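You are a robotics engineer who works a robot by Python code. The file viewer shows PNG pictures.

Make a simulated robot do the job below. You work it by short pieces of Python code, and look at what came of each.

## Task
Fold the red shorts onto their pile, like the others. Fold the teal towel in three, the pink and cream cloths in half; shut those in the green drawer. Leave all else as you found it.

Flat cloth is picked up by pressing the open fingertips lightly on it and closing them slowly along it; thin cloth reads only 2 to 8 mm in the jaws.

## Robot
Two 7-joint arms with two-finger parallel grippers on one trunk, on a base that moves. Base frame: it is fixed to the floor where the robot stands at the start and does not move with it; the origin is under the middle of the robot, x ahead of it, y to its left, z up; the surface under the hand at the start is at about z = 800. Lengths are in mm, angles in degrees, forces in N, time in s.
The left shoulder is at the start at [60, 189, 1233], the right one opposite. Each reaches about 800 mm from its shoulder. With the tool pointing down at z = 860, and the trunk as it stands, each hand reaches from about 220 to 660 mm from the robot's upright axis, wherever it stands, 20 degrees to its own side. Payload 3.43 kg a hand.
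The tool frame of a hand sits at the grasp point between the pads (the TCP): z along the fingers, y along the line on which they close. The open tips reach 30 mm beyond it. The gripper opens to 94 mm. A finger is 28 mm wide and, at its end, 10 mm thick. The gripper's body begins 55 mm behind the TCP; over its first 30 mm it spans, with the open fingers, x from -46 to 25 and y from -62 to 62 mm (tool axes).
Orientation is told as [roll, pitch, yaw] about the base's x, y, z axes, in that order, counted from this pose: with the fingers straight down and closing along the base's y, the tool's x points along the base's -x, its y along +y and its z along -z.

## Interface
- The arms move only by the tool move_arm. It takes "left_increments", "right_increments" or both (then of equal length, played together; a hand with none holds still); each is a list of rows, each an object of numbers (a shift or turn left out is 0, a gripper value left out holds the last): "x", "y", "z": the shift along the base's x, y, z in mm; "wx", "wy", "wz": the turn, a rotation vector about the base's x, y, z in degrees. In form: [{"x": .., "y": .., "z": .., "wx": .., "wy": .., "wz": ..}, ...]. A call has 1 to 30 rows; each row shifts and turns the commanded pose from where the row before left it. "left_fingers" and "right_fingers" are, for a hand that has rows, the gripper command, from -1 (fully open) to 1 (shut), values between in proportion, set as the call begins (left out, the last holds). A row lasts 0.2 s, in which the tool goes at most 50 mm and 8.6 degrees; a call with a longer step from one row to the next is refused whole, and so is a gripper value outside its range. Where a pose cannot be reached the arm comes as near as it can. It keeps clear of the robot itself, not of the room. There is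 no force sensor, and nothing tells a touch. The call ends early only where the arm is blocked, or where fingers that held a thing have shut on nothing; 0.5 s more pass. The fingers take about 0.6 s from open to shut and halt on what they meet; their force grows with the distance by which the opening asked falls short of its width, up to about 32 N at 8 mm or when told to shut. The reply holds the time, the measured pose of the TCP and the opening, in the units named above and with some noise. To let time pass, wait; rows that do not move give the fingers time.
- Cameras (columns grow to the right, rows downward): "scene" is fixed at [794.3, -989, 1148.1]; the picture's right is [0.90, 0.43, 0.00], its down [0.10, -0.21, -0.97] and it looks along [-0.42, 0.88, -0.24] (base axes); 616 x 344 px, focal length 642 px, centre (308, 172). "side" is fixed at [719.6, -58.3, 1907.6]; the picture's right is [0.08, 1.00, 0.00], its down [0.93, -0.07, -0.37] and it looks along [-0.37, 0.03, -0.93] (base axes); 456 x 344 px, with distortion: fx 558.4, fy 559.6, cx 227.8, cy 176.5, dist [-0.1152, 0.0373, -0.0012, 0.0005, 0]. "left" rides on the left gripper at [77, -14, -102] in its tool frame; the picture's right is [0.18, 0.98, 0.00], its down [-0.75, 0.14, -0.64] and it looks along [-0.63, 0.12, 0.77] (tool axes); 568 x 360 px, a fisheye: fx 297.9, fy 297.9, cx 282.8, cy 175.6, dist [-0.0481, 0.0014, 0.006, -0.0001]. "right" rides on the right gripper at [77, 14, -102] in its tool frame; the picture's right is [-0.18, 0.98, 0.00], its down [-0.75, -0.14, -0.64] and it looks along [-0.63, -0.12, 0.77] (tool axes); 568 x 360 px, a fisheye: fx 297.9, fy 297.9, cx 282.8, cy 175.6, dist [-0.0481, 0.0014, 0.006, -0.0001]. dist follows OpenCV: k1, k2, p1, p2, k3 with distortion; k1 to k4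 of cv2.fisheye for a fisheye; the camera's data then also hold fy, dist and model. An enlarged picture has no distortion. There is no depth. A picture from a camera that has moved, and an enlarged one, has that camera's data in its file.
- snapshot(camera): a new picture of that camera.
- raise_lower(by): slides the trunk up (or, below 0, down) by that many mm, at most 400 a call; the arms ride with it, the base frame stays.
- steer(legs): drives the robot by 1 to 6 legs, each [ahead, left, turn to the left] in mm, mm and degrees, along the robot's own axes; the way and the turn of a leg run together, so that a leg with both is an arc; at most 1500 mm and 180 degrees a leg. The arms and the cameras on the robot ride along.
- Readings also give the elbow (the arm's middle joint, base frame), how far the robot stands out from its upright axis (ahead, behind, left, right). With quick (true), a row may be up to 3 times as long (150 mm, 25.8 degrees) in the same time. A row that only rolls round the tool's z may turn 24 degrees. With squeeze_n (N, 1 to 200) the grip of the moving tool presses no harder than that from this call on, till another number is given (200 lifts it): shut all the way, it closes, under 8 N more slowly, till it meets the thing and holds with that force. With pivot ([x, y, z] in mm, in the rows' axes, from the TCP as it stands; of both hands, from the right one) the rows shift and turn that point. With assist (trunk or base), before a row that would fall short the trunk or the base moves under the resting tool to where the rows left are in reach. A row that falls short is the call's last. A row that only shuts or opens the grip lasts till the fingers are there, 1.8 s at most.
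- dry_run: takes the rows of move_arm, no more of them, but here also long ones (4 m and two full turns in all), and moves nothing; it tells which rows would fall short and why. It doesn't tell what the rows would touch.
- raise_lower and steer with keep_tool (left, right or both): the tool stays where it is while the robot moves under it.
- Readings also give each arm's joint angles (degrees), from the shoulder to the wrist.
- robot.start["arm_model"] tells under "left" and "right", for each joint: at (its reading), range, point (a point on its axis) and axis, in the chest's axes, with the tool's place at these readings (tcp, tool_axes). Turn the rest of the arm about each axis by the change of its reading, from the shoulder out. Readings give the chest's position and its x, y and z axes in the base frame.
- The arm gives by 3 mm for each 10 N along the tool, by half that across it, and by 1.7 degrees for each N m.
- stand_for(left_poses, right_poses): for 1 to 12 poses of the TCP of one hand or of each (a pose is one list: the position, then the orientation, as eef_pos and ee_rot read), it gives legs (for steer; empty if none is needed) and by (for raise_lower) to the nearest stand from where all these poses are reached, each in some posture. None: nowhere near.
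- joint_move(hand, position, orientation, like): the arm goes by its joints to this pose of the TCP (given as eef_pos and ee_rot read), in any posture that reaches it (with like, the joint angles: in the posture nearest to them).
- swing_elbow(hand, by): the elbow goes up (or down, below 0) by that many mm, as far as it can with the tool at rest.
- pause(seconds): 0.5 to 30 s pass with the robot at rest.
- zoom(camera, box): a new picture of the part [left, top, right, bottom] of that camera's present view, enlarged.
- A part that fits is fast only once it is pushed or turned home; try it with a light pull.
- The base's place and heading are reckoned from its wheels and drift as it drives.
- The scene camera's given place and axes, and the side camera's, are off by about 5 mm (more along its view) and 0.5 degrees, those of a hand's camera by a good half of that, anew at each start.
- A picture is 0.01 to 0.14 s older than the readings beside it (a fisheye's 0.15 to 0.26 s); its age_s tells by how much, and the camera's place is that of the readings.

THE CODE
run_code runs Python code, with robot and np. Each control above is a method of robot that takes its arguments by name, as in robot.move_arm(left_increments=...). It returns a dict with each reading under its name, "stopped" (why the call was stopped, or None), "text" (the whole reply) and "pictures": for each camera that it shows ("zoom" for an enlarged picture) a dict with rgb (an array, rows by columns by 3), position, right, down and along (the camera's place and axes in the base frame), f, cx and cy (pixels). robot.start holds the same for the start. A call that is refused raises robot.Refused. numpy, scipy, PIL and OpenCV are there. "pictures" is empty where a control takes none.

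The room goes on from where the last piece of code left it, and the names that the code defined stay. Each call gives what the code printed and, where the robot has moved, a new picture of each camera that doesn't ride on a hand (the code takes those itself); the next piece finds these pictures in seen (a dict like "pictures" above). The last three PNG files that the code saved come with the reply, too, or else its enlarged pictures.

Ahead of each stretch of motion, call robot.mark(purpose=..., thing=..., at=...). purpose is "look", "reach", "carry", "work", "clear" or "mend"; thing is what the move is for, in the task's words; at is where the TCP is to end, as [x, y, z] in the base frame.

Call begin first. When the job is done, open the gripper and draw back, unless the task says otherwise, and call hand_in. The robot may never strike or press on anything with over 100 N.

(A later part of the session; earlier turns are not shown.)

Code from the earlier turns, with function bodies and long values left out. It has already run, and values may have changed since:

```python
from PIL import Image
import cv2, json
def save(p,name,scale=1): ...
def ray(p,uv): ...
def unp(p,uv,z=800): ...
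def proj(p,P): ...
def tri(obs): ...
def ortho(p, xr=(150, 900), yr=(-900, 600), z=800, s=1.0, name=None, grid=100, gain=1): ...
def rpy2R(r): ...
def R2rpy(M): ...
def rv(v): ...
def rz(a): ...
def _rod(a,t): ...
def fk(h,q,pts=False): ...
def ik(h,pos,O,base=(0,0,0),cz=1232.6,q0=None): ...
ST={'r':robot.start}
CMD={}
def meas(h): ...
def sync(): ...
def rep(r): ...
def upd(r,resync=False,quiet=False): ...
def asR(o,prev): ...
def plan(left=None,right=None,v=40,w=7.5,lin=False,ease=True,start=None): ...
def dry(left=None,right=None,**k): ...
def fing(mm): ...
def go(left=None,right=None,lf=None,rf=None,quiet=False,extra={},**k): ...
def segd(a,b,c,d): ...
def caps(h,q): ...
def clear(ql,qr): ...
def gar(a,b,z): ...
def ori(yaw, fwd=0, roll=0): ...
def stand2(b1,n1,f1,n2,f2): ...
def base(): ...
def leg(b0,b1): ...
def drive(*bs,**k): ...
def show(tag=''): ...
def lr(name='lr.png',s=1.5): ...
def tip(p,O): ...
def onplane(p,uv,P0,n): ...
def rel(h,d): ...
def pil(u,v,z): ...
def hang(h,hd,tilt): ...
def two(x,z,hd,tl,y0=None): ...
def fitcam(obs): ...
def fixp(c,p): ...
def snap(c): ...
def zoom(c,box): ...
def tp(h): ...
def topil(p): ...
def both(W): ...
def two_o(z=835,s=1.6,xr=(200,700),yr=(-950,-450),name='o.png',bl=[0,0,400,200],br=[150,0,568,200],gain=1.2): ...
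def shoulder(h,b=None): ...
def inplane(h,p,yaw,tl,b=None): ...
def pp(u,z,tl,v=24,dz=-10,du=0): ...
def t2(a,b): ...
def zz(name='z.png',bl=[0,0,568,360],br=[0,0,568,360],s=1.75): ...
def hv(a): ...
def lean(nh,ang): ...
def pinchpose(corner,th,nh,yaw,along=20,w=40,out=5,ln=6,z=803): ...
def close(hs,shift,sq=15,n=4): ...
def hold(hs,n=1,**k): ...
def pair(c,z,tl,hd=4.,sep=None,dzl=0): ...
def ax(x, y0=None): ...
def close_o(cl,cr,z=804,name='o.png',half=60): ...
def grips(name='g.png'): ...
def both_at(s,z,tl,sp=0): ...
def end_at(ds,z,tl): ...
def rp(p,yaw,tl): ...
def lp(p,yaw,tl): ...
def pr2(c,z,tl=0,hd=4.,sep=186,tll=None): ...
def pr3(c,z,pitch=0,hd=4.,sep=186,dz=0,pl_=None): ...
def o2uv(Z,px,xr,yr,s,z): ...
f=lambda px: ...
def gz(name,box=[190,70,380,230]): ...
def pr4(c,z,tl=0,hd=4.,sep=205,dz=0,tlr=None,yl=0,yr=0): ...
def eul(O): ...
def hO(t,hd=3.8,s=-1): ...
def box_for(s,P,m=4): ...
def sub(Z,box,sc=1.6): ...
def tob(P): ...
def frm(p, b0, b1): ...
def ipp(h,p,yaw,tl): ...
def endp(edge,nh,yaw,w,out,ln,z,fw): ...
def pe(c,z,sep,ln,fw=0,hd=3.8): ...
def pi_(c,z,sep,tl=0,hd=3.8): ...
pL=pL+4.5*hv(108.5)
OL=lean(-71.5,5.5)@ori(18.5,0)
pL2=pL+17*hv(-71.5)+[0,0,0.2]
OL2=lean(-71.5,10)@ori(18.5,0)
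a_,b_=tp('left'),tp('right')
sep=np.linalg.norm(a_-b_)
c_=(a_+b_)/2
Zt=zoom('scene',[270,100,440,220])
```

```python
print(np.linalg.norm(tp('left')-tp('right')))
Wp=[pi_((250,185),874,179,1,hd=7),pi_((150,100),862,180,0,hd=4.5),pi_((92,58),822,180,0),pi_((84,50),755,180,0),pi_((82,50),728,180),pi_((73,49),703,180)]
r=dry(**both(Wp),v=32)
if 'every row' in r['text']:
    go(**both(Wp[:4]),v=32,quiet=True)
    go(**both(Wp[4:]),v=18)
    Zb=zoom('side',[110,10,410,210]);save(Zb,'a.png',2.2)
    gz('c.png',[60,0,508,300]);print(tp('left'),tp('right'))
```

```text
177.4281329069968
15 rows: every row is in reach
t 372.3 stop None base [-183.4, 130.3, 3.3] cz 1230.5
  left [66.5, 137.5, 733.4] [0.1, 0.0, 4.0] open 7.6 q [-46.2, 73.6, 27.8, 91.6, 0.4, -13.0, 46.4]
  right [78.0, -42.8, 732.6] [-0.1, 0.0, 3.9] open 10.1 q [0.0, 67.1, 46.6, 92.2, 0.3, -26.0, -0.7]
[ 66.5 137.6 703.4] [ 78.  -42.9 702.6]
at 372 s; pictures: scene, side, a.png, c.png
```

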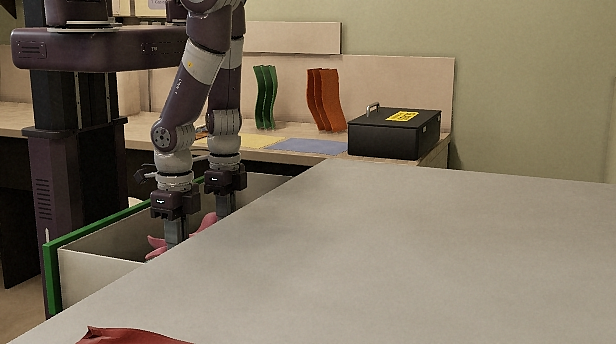

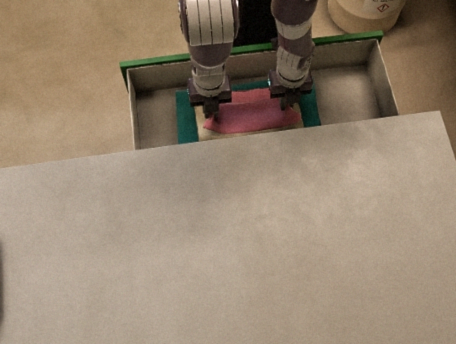

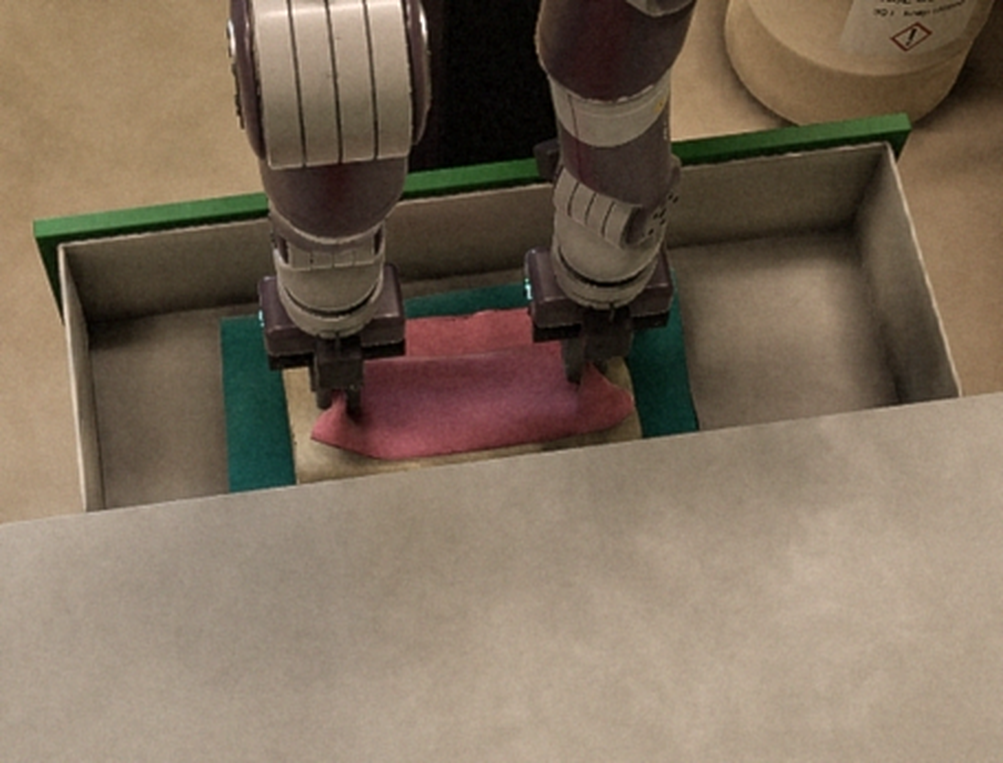

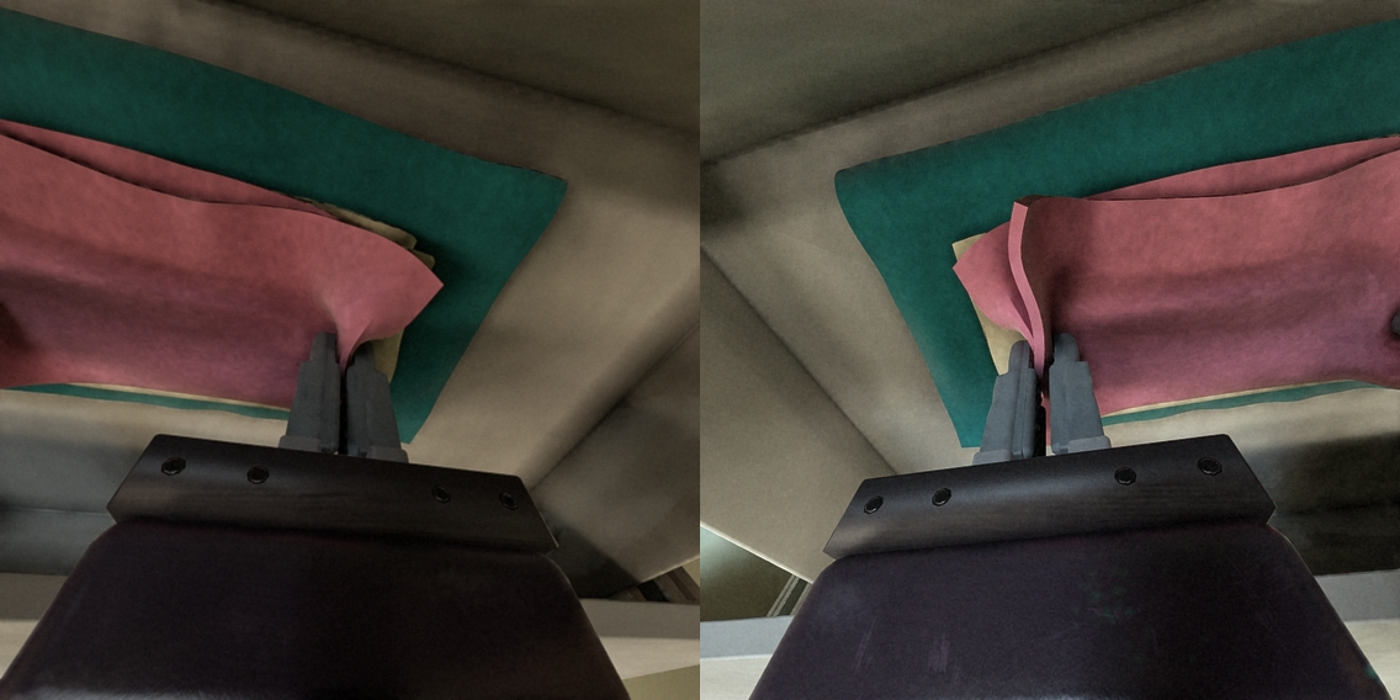

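```python
n=hv(93.8)
robot.mark(purpose='clear',thing='pink cloth',at=[85.,-95.,830.])
go(left=[rel('left',8*n+[0,0,2]),rel('left',21*n+[0,0,6])],right=[rel('right',-8*n+[0,0,-1]),rel('right',-21*n+[0,0,-2])],lf=50,rf=50,v=8,ease=False,quiet=True)
go(left=[rel('left',26*n+[0,0,3]),rel('left',34*n+[0,0,38]),rel('left',36*n+[3,0,92])],right=[rel('right',-26*n+[0,0,1]),rel('right',-34*n+[0,0,40]),rel('right',-36*n+[3,0,100])],v=22)
gz('c.png',[60,0,508,300])
two_o(z=694,s=2.4,xr=(-40,200),yr=(-140,240),name='o.png',bl=[0,0,450,280],br=[118,0,568,280],gain=1.4)
Zb=zoom('side',[165,60,335,160]);save(Zb,'a.png',2.4)
```

```text
t 375.2 stop None base [-183.4, 130.4, 3.3] cz 1230.5
  left [65.7, 195.1, 831.6] [0.2, 0.1, 4.0] open 50.4 q [-36.1, 52.7, 32.5, 112.4, 0.4, -17.5, 36.4]
  right [85.4, -100.1, 831.6] [0.1, 0.0, 3.9] open 50.1 q [16.7, 46.0, 45.9, 109.9, -0.1, -21.9, -17.1]
at 375 s; pictures: scene, side, c.png, o.png, a.png
```

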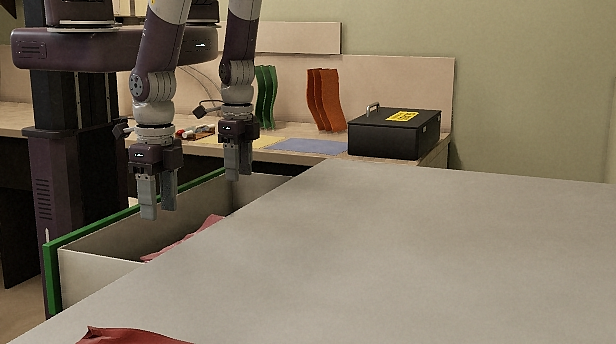

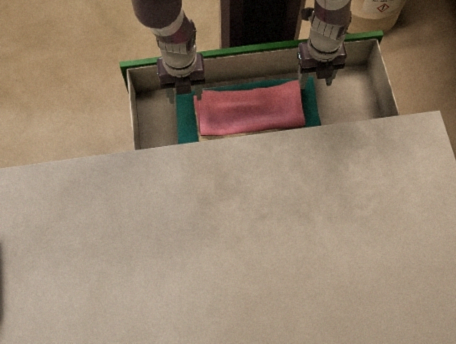

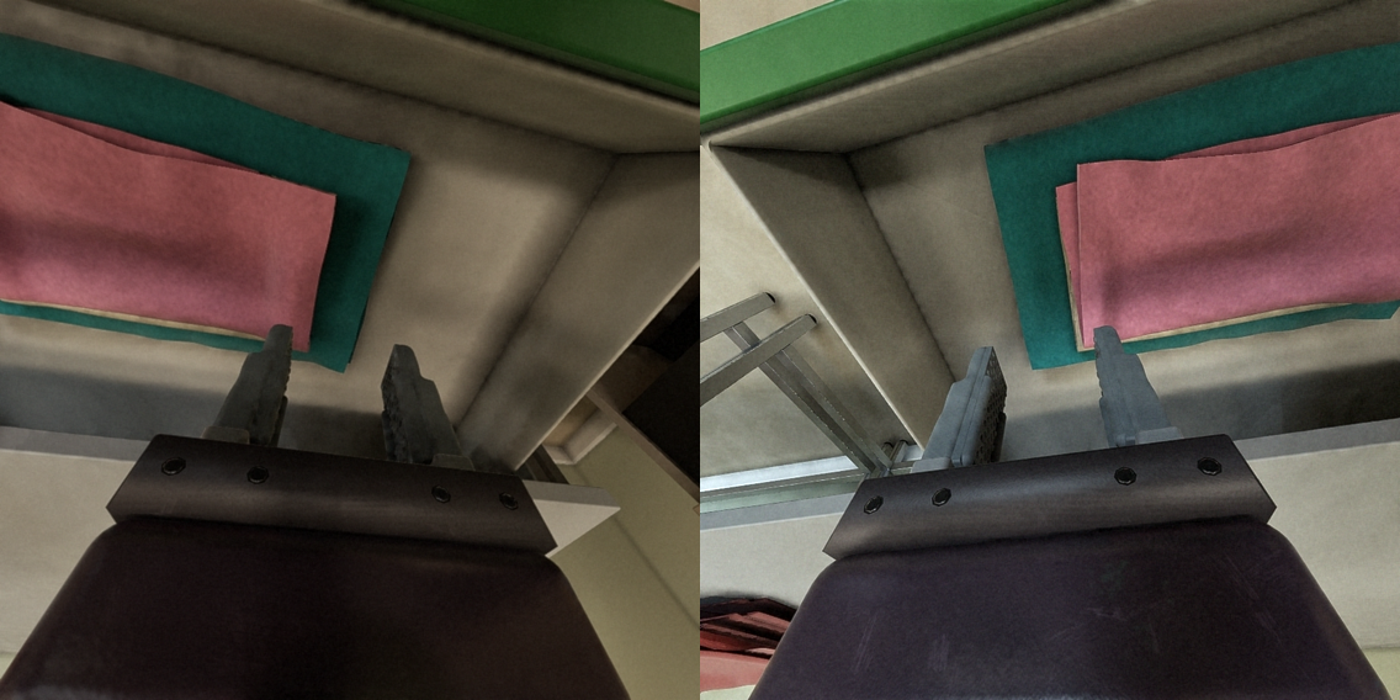

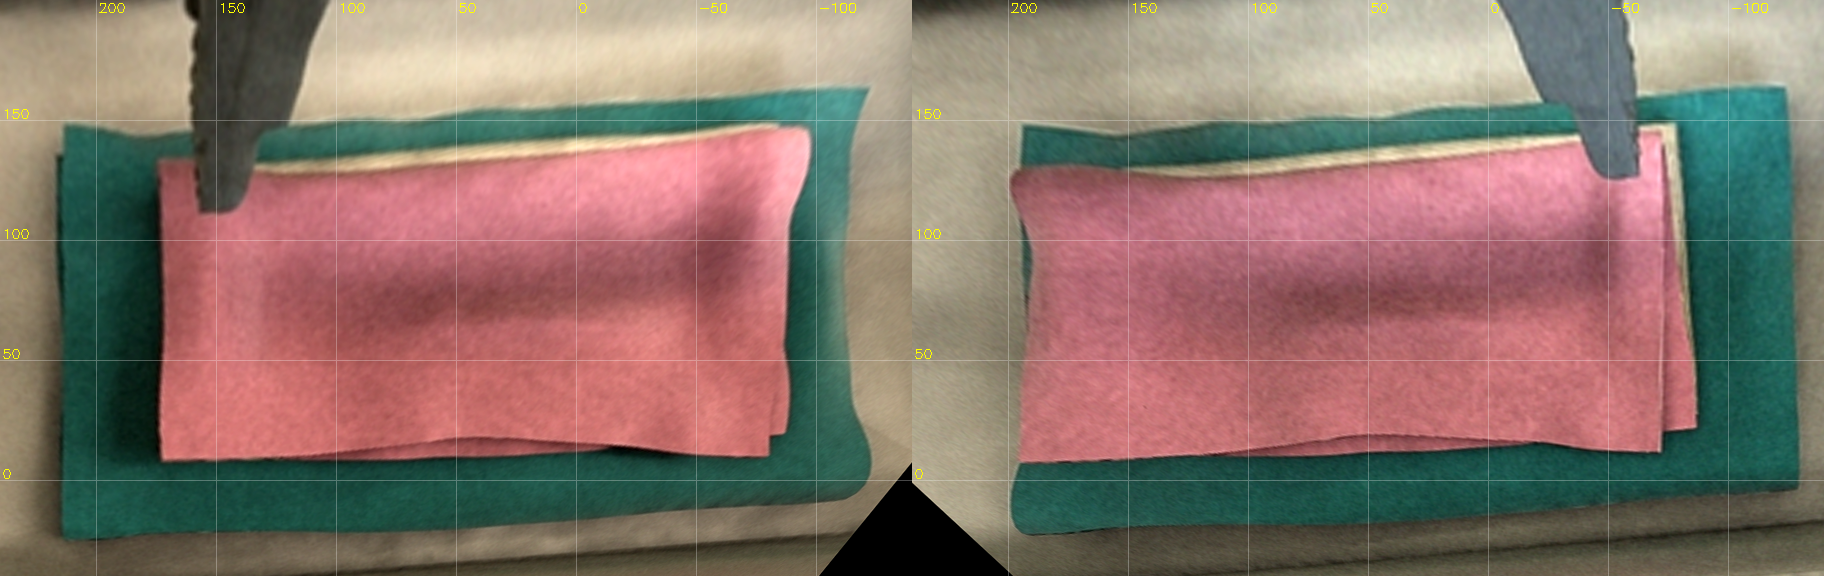

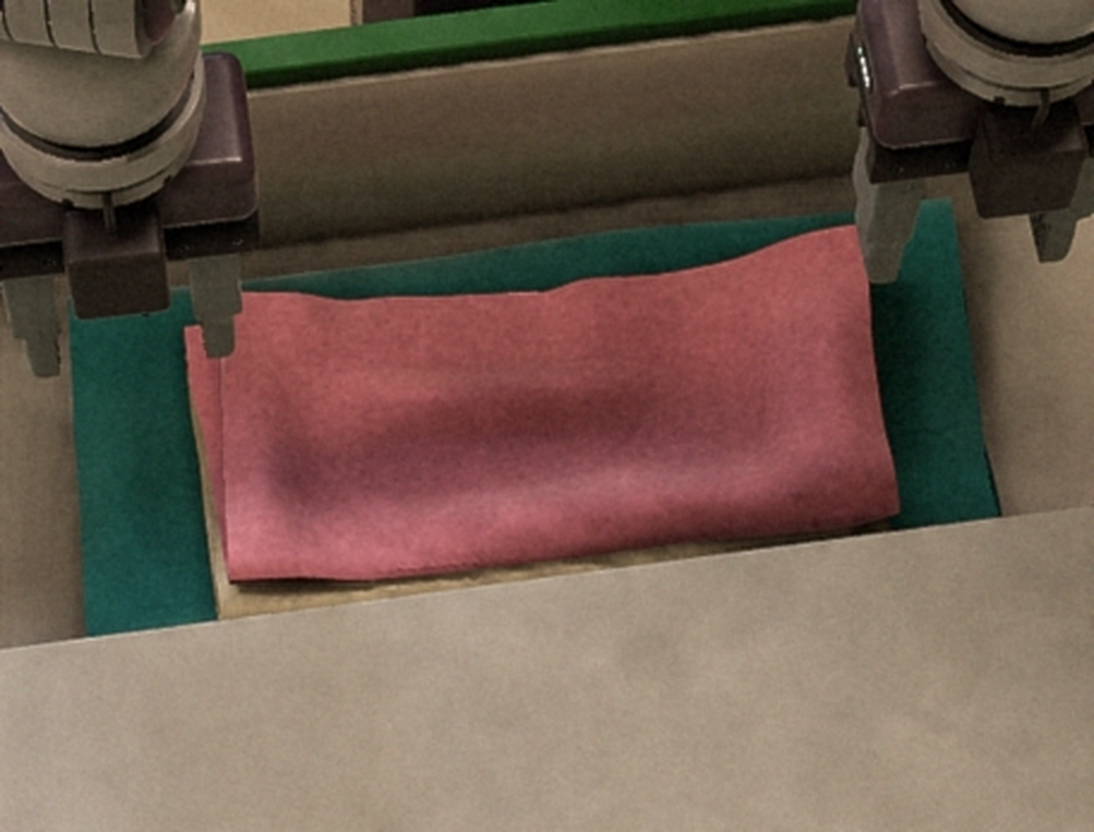

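```python
ZL=zoom('left',[0,0,450,280]);ZR=zoom('right',[118,0,568,280])
def op_(Z,x,y): return proj(Z,np.array([[x,y,694.]]))[0]
for nm,a,b_,s in [('near L',(8,173),(8,195),(856,228)),('far L',(134,174),(128,197),(899,513)),('far R',(146,-95),(145,-72),(231,581)),('near R top',(10,-80),(12,-72),None),('near R low',(19,-87),(22,-87),(186,328))]:
    print(nm,np.round(tri([(ZL,op_(ZL,*a)),(ZR,op_(ZR,*b_))])[0],1), None if s is None else np.round(tri([(ZL,op_(ZL,*a)),(Zb,np.array(s)/2.4)])[0],1))
Zs=zoom('scene',[120,195,250,275]);save(Zs,'b.png',1.8)
```

```text
near L [  7.2 173.1 712.2] [  6.7 172.1 706.8]
far L [119.7 173.9 714.2] [128.4 173.2 703. ]
far R [133.7 -73.5 713.2] [137.8 -80.2 706.8]
near R top [ 10.6 -72.6 700.9] None
near R low [ 20.5 -87.1 693.9] [ 19.6 -91.1 690.1]
at 375 s; pictures: b.png
```

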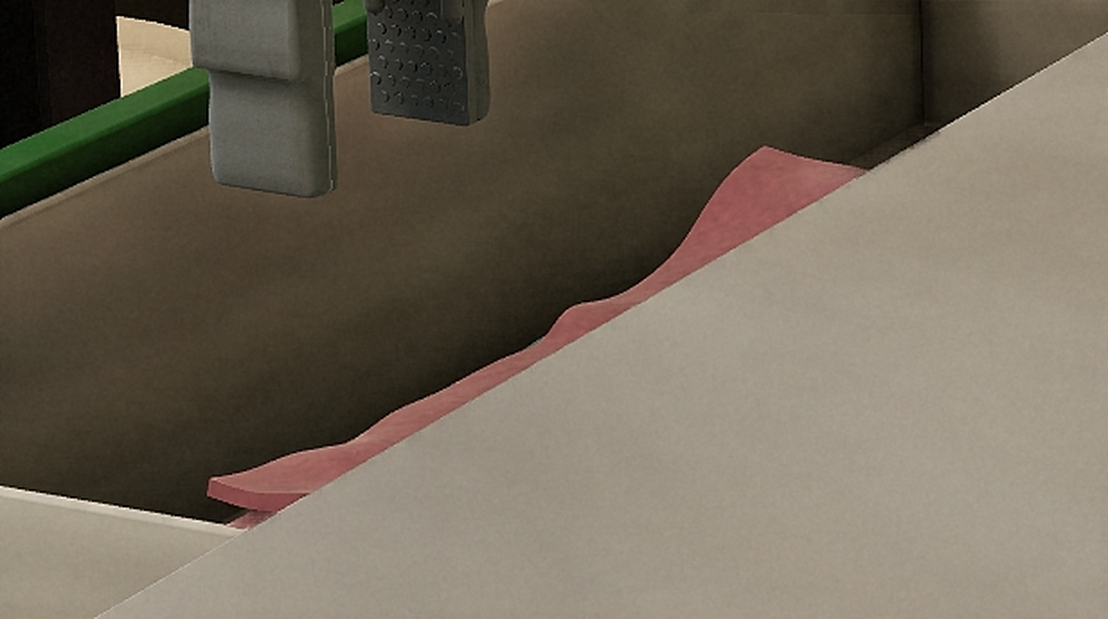

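```python
robot.mark(purpose='reach',thing='green drawer',at=[-110.,65.,694.])
drive((-385,185,3.8))
ZL=zoom('left',[60,60,420,300]);save(ZL,'a.png',1.6)
ZR=zoom('right',[150,0,568,300]);save(ZR,'b.png',1.6)
```

```text
legs [[-197.8, 67.0, 0.5]]
t 377.0 stop None base [-378.5, 191.6, 4.1] cz 1230.6
  left [-129.4, 251.6, 830.6] [0.3, 0.2, 4.6] open 50.4 q [-36.1, 52.8, 32.5, 112.2, 0.4, -17.4, 36.3]
  right [-107.3, -42.9, 829.8] [0.1, 0.2, 4.4] open 50.1 q [16.6, 46.1, 45.9, 109.8, -0.1, -21.8, -17.0]
at 377 s; pictures: scene, side, a.png, b.png
```

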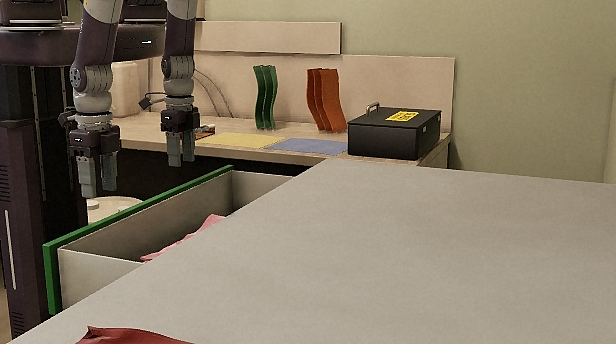

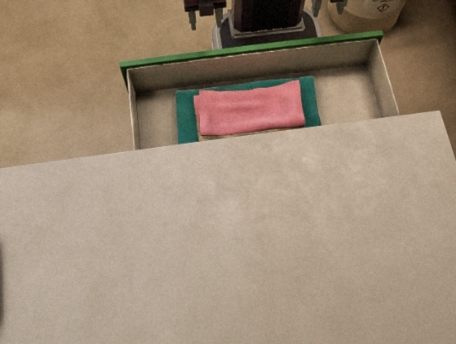

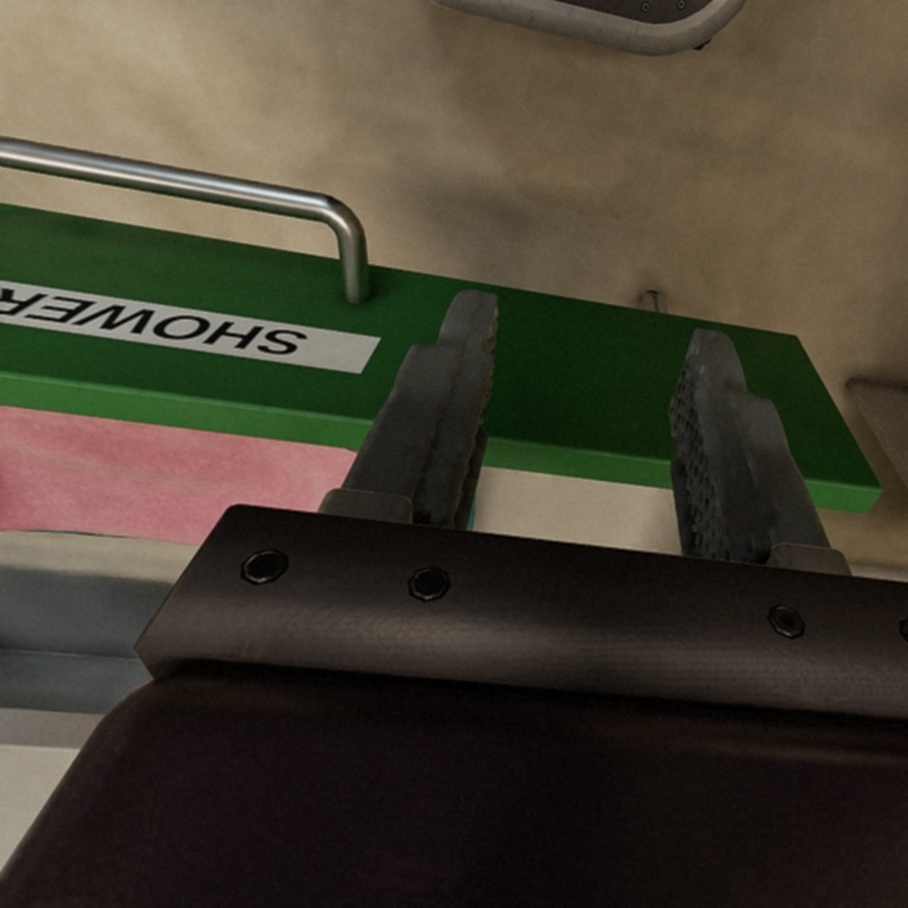

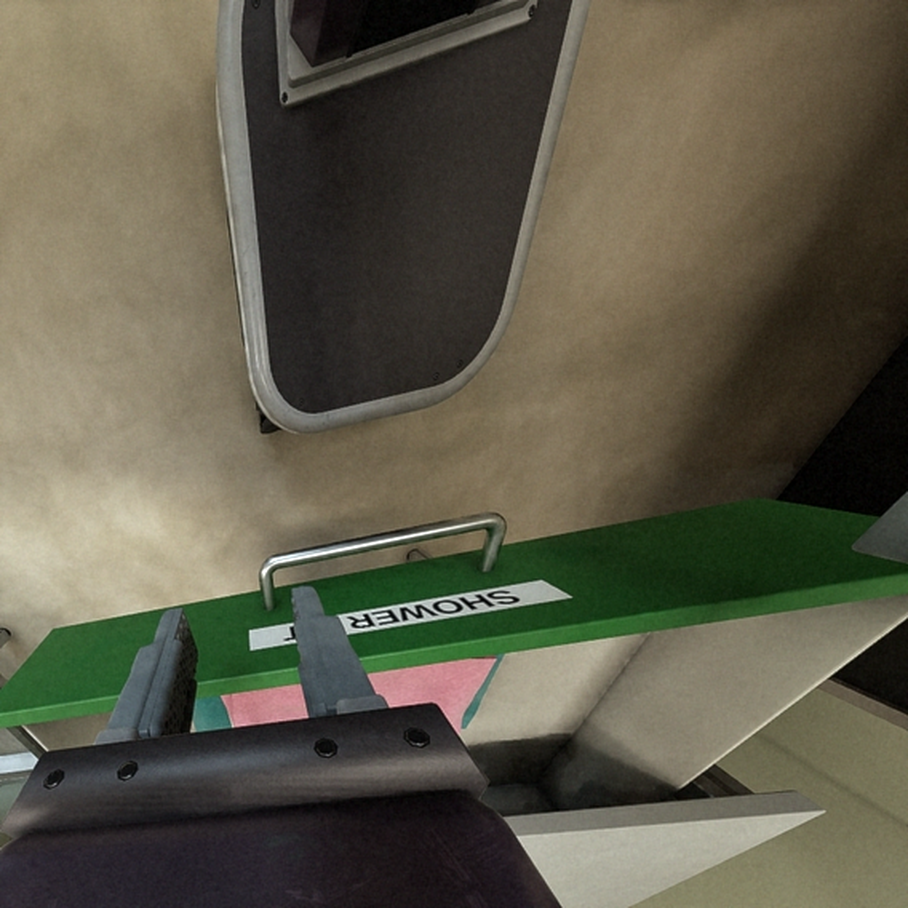

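```python
P,e=tri([(ZL,np.array([357,300])/1.6),(ZR,np.array([486,570])/1.6)]);print('root',P,e)
Q=unp(ZR,np.array([[285,559],[380,540],[480,520]])/1.6,687);print(np.round(Q,1))
OH=hO(45,s=1);dH=OH[:,2];u_=hv(3.8)
BAR=Q[1].copy();BAR=BAR+hv(93.8)*(70-BAR[1]);BAR[2]=687;G=BAR-10*dH;print(BAR,G)
Wp=[ipp('right',[-112,-10,826],38,4),ipp('right',[-128,35,795],72,20),(G-45*dH,OH)]
r=dry(right=Wp+[(G,OH),(G+262*u_,OH)])
```

```text
root [-63.5 151.5 689.3] [0.8608599663992628, 0.860859966399239]
[[ -90.2   -9.3  687. ]
 [ -97.    63.1  687. ]
 [-103.6  133.6  687. ]]
[-97.4  70.  687. ] [-104.5   69.5  694.1]
23 rows: right hand would fall short: row 13, 14, 15 (row 13: the arm would meet the other arm; short by 18.0 mm and 7.0 degrees; another posture of the arm reaches the last pose; with assist the robot looks for a place from which the rows are in reach)
at 377 s; pictures: scene, side
```

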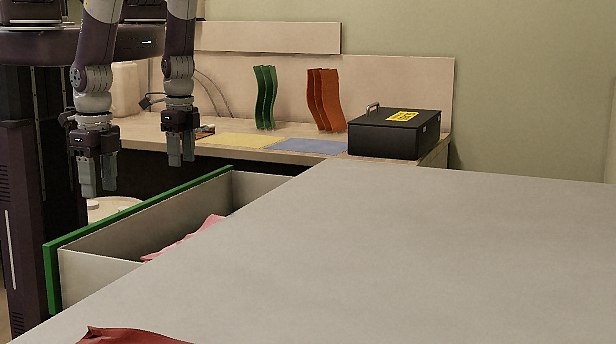

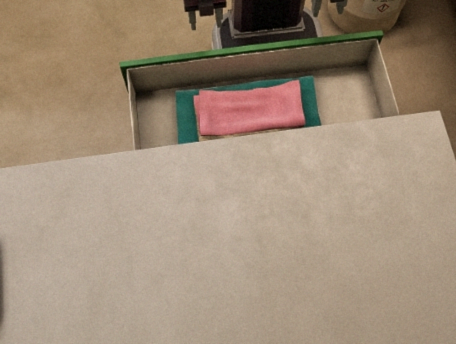

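```python
BAR=np.array([-96.5,55,687.]);G=BAR-10*dH
Wp=[ipp('right',[-112,-14,826],38,4),ipp('right',[-126,25,795],72,20),(G-45*dH,OH)]
WL=[ipp('left',[-115,315,850],5,0),ipp('left',[-98,370,868],5,0),ipp('left',[-85,395,875],5,0)]
r=dry(left=WL+[WL[-1]]*2,right=Wp+[(G,OH),(G+262*u_,OH)])
if 'every row' in r['text']:
    robot.mark(purpose='reach',thing='green drawer',at=[float(x) for x in G])
    go(left=WL,right=Wp,rf=38)
    Hr=zoom('right',[150,20,400,250])
    im=np.array(Hr['rgb']).astype('uint8').copy()
    for y in (0,25,55,85,130):
        q=BAR+hv(93.8)*(y-55);u=proj(Hr,q[None])[0];cv2.circle(im,(int(u[0]),int(u[1])),3,(255,0,0),-1)
    Image.fromarray(im).resize((900,900)).save('b.png')
    sl=snap('left');u=proj(sl,np.array([[70,150,700.]]))[0];print(u)
    Z1=zoom('left',[max(0,u[0]-65),max(0,u[1]-65),u[0]+65,u[1]+65]);save(Z1,'a.png',1.6)
```

```text
23 rows: right hand would fall short: row 14, 15 (row 14: the arm would meet the robot's body; short by 4.0 mm and 1.0 degrees; another posture of the arm reaches the last pose; with assist the robot looks for a place from which the rows are in reach)
at 377 s; pictures: scene, side
```

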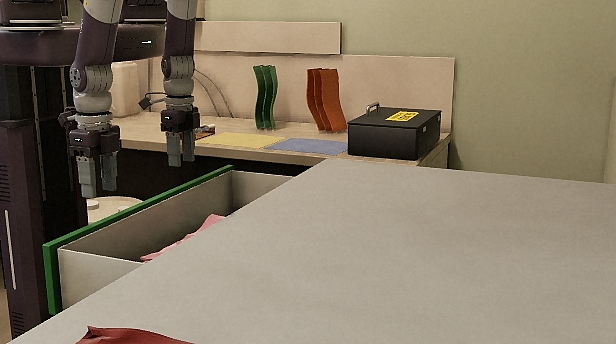

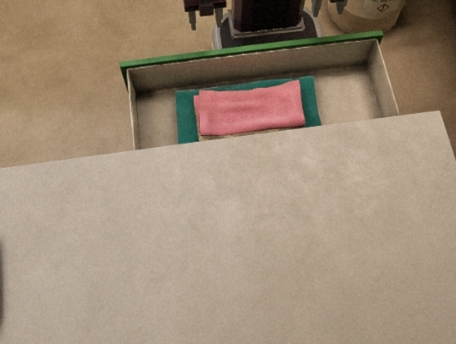

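```python
OH=hO(38,s=1);dH=OH[:,2];BAR=np.array([-95.8,45,687.]);G=BAR-10*dH
Wp=[ipp('right',[-110,-18,824],38,4),ipp('right',[-120,18,792],72,18),(G-42*dH,OH)]
r=dry(left=WL+[WL[-1]]*2,right=Wp+[(G,OH),(G+262*u_,OH)])
if 'every row' in r['text']:
    robot.mark(purpose='reach',thing='green drawer',at=[float(x) for x in G])
    go(left=WL,right=Wp,rf=34)
    Hr=zoom('right',[150,20,400,250])
    im=np.array(Hr['rgb']).astype('uint8').copy()
    for y in (0,20,45,85,130):
        q=BAR+hv(93.8)*(y-45);u=proj(Hr,q[None])[0];cv2.circle(im,(int(u[0]),int(u[1])),3,(255,0,0),-1)
    Image.fromarray(im).resize((900,900)).save('b.png')
    sl=snap('left');u=proj(sl,np.array([[70,150,700.]]))[0];print(u)
    Z1=zoom('left',[max(0,u[0]-65),max(0,u[1]-65),u[0]+65,u[1]+65]);save(Z1,'a.png',1.6)
```

```text
22 rows: every row is in reach
t 381.0 stop None base [-378.6, 191.7, 4.1] cz 1230.5
  left [-87.8, 395.5, 875.8] [-0.2, -0.1, 5.1] open 50.4 q [-0.3, 43.9, 31.1, 117.8, -0.7, -13.0, 2.1]
  right [-129.8, 44.5, 729.3] [-38.1, -0.3, 93.7] open 34.2 q [-27.9, 78.1, 66.7, 77.7, 17.1, -77.9, -70.7]
[ 76.1 136.3]
at 381 s; pictures: scene, side, b.png, a.png
```

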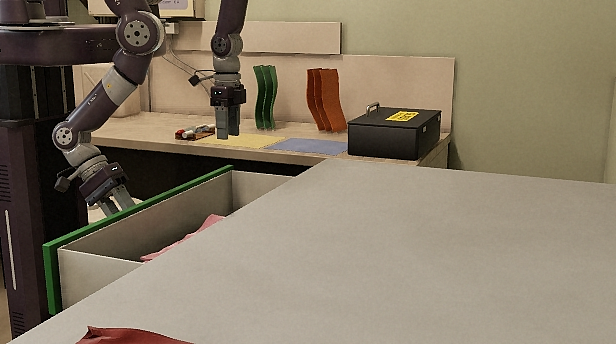

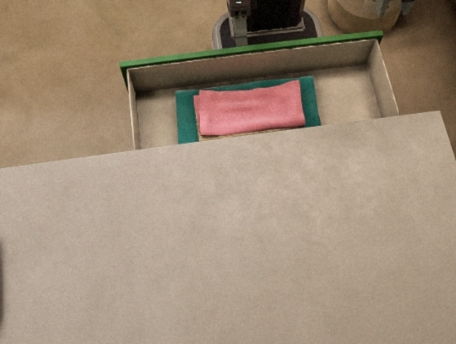

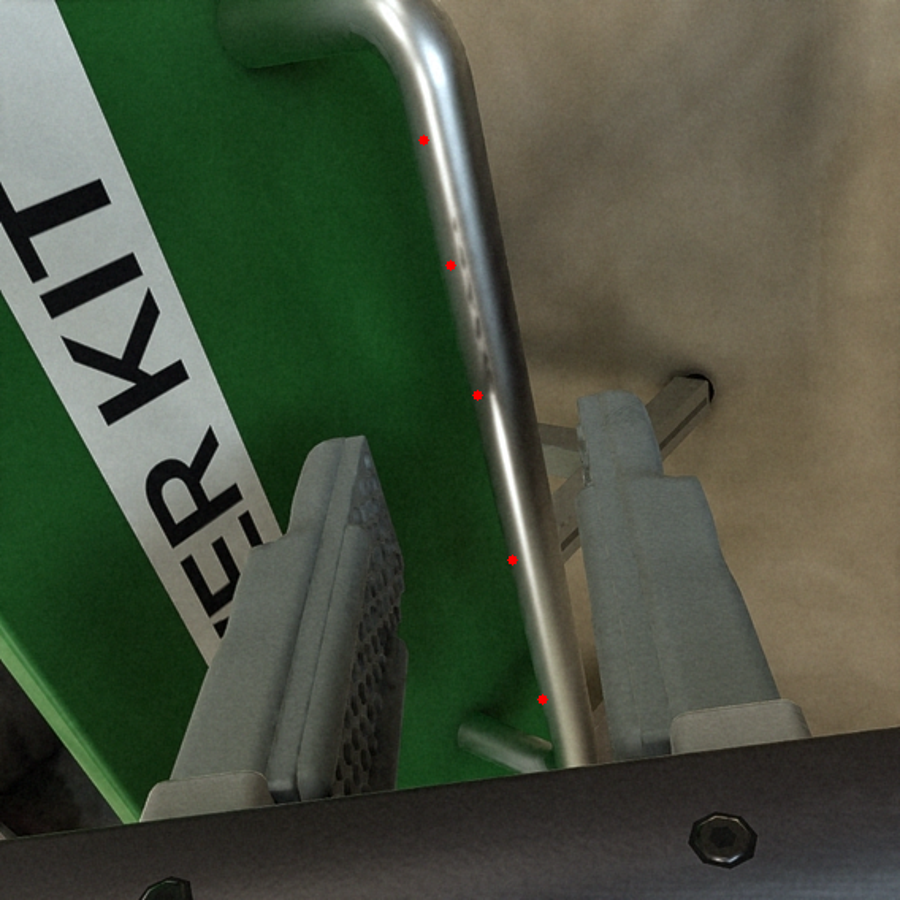

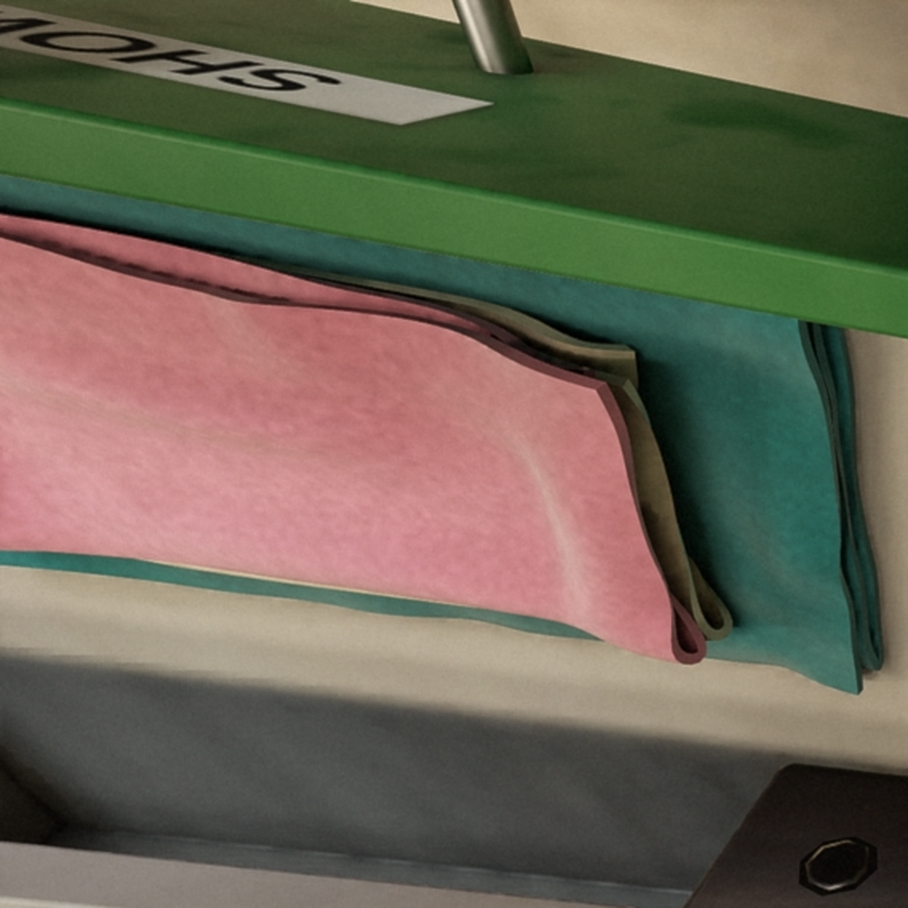

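```python
sc=900/Hr['rgb'].shape[0];c0=np.array(ZR['position'])
nn=np.cross(Q[0]-c0,Q[2]-c0);nn/=np.linalg.norm(nn)
Q2=np.array([onplane(Hr,np.array(u)/sc,Q[1],nn)[0] for u in [(456,170),(505,400),(560,680)]]);print(np.round(Q2,1))
BAR=Q2[1]+hv(93.8)*(45-Q2[1][1]);assert np.linalg.norm(BAR-np.array([-96,45,687]))<14
G=BAR-10*dH
go(right=[(G-28*dH,OH),(G,OH)],v=20,quiet=True)
hold(['right'],1,right_fingers=1,squeeze_n=200);show('closed')
G1=meas('right')[0].copy()
if ST['r']['right_opening']>9:
    robot.mark(purpose='work',thing='green drawer',at=[float(x) for x in G1+255*u_])
    go(right=[(G1+238*u_,OH)],v=24);show('238')
Hr=zoom('right',[0,20,400,300]);save(Hr,'b.png',1.5)
Zs=zoom('side',[110,100,410,170]);save(Zs,'a.png',2)
```

```text
[[-86.3   9.3 672.9]
 [-90.6  54.5 673. ]
 [-99.3 133.6 676.2]]
Traceback (most recent call last):
  File "code188", line 5, in <module>
    BAR=Q2[1]+hv(93.8)*(45-Q2[1][1]);assert np.linalg.norm(BAR-np.array([-96,45,687]))<14
                                            ^^^^^^^^^^^^^^^^^^^^^^^^^^^^^^^^^^^^^^^^^^^^^
AssertionError
at 381 s; pictures: none, as the robot has not moved
```

```python
Q2=unp(Hr,np.array([(456,170),(505,400),(560,680)])/sc,685);print(np.round(Q2,1))
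BAR=Q2[1]+hv(93.8)*(45-Q2[1][1]);print(BAR);assert np.linalg.norm(BAR-np.array([-96,45,687]))<10
G=BAR-10*dH
go(right=[(G-28*dH,OH),(G,OH)],v=20,quiet=True)
hold(['right'],1,right_fingers=1,squeeze_n=200);show('closed')
G1=meas('right')[0].copy()
if ST['r']['right_opening']>9:
    robot.mark(purpose='work',thing='green drawer',at=[float(x) for x in G1+255*u_])
    go(right=[(G1+238*u_,OH)],v=24);show('238')
Hr=zoom('right',[0,20,400,300]);save(Hr,'b.png',1.5)
Zs=zoom('side',[110,100,410,170]);save(Zs,'a.png',2)
```

```text
[[ -97.     4.8  685. ]
 [-100.8   45.8  685. ]
 [-106.4  121.5  685. ]]
[-100.8   45.   685. ]
closed l: cmd [-85. 395. 875.] meas [-87.8, 395.7, 875.7] rot [-0.2, -0.1, 5.1] op 50.4 | r: cmd [-106.9   44.6  692.9] meas [-108.4, 46.1, 695.1] rot [-38.2, 0.5, 94.6] op 11.8 |
t 385.7 stop None base [-378.6, 191.7, 4.1] cz 1230.2
  left [-87.7, 396.4, 875.5] [-0.2, -0.1, 5.1] open 50.4 q [-0.2, 43.8, 31.1, 117.9, -0.8, -13.0, 2.1]
  right [126.7, 65.6, 696.1] [-37.7, 0.2, 94.9] open 11.8 q [-5.5, 85.1, 37.8, 55.9, 4.9, -36.6, -90.4]
238 l: cmd [-85. 395. 875.] meas [-87.7, 396.4, 875.5] rot [-0.2, -0.1, 5.1] op 50.4 | r: cmd [129.1  61.9 695.1] meas [126.7, 65.6, 696.1] rot [-37.7, 0.2, 94.9] op 11.8 |
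at 386 s; pictures: scene, side, b.png, a.png
```

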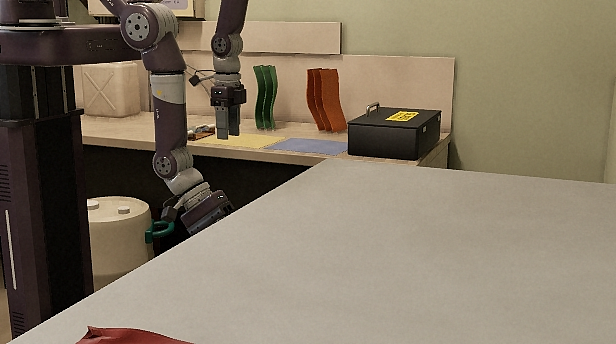

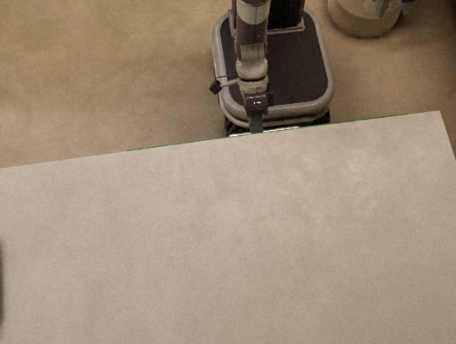

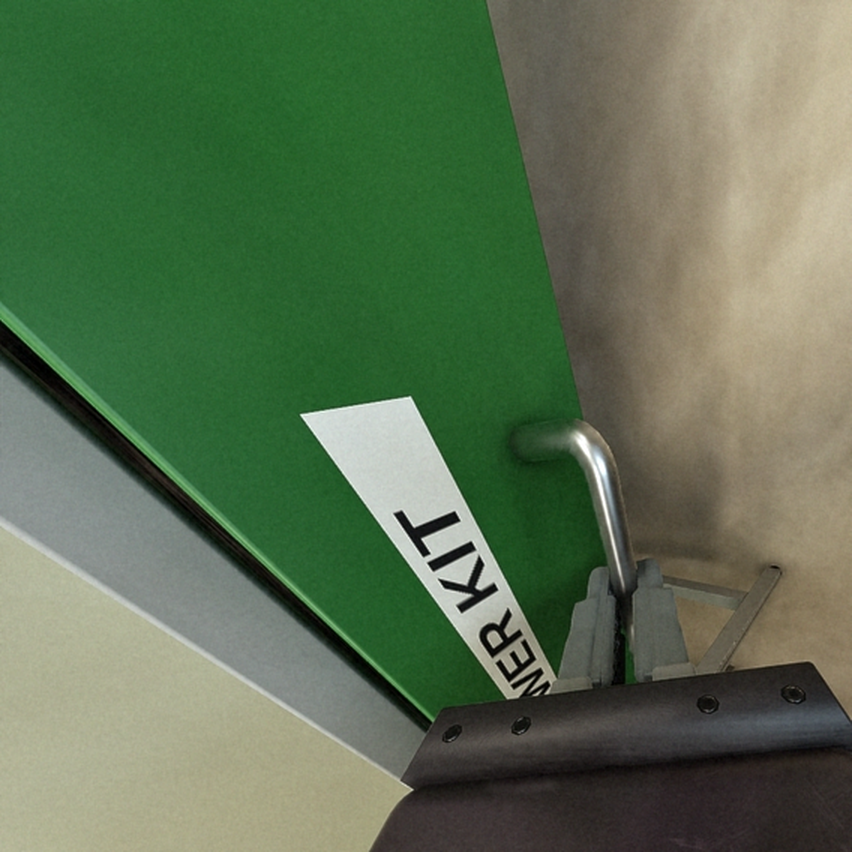

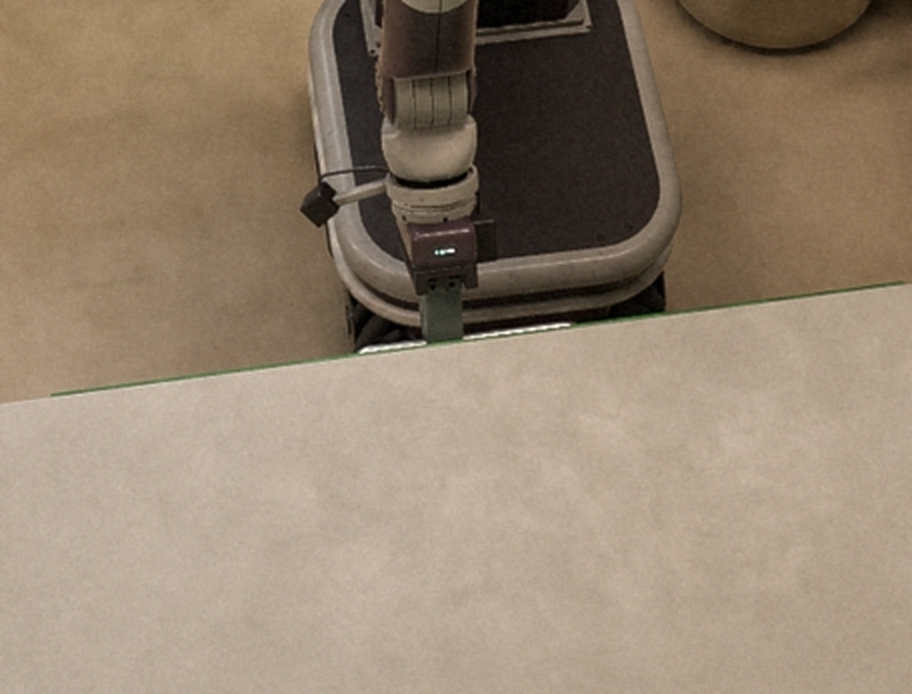

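```python
Gm=meas('right')[0].copy()
go(right=[(Gm+23*u_,OH)],v=6,ease=False,quiet=True);show('home')
print('moved',(meas('right')[0]-Gm)@u_,'lag',(CMD['right'][0]-meas('right')[0])@u_,'total',(meas('right')[0]-G1)@u_)
Hr=zoom('right',[0,20,400,300]);save(Hr,'b.png',1.5)
```

```text
home l: cmd [-85. 395. 875.] meas [-87.6, 394.9, 875.8] rot [-0.2, -0.1, 5.1] op 50.4 | r: cmd [149.6  67.1 696.1] meas [146.7, 67.4, 696.2] rot [-37.6, 0.4, 94.7] op 11.8 |
moved 20.075322386560988 lag 2.924677613439027 total 255.95078863982192
at 387 s; pictures: scene, side, b.png
```

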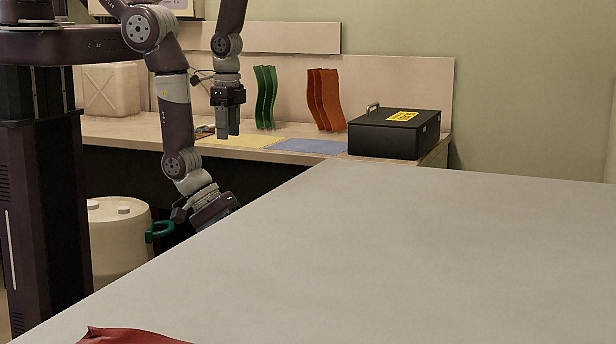

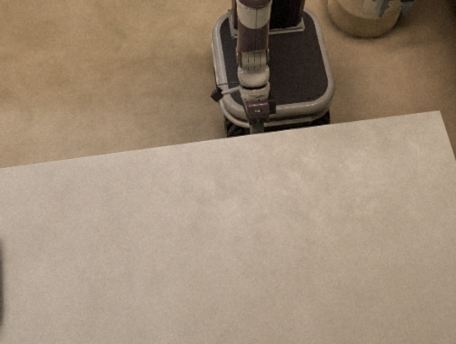

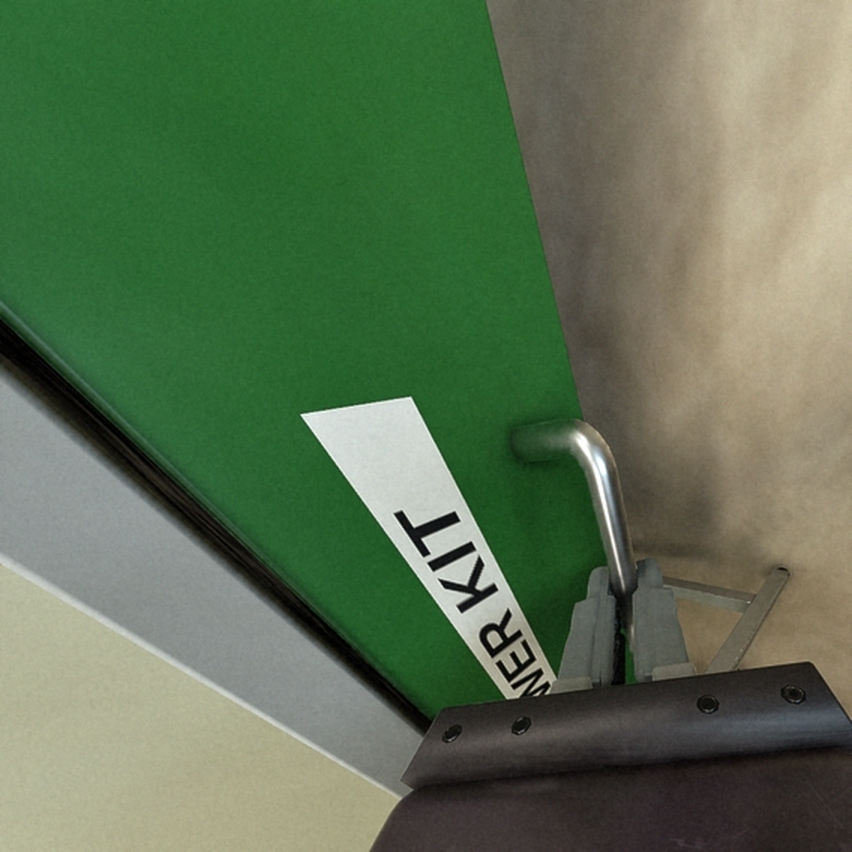

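```python
Gh=meas('right')[0].copy()
go(right=[rel('right',4*u_)],v=4,ease=False,quiet=True)
adv=(meas('right')[0]-Gh)@u_;print('advance',adv,'lag',(CMD['right'][0]-meas('right')[0])@u_)
if adv<2.6:
    Gh2=meas('right')[0].copy()
    robot.mark(purpose='clear',thing='green drawer',at=[20.,20.,860.])
    go(right=[(Gh2+0.5*u_,OH)],rf=34,v=8,ease=False,quiet=True)
    W=[(Gh2-45*dH,OH),(np.array([55,45,810.]),hO(32,s=1)),(np.array([15,25,865.]),hO(28,s=1))]
    r=dry(right=W)
    if 'every row' in r['text']: go(right=W,v=32)
Hr=zoom('right',[0,0,400,300]);save(Hr,'b.png',1.5)
Zl=zoom('left',[0,60,420,330]);save(Zl,'a.png',1.6)
```

```text
advance 1.283887128699676 lag 5.640790484739363
7 rows: every row is in reach
t 390.3 stop None base [-378.6, 191.7, 4.1] cz 1230.4
  left [-87.7, 395.0, 876.0] [-0.2, -0.1, 5.1] open 50.4 q [-0.3, 43.8, 31.1, 117.9, -0.8, -13.0, 2.1]
  right [12.9, 26.2, 865.3] [-28.2, -0.3, 94.0] open 33.9 q [0.0, 37.7, 53.8, 102.3, -0.4, -42.1, -89.6]
at 390 s; pictures: scene, side, b.png, a.png
```

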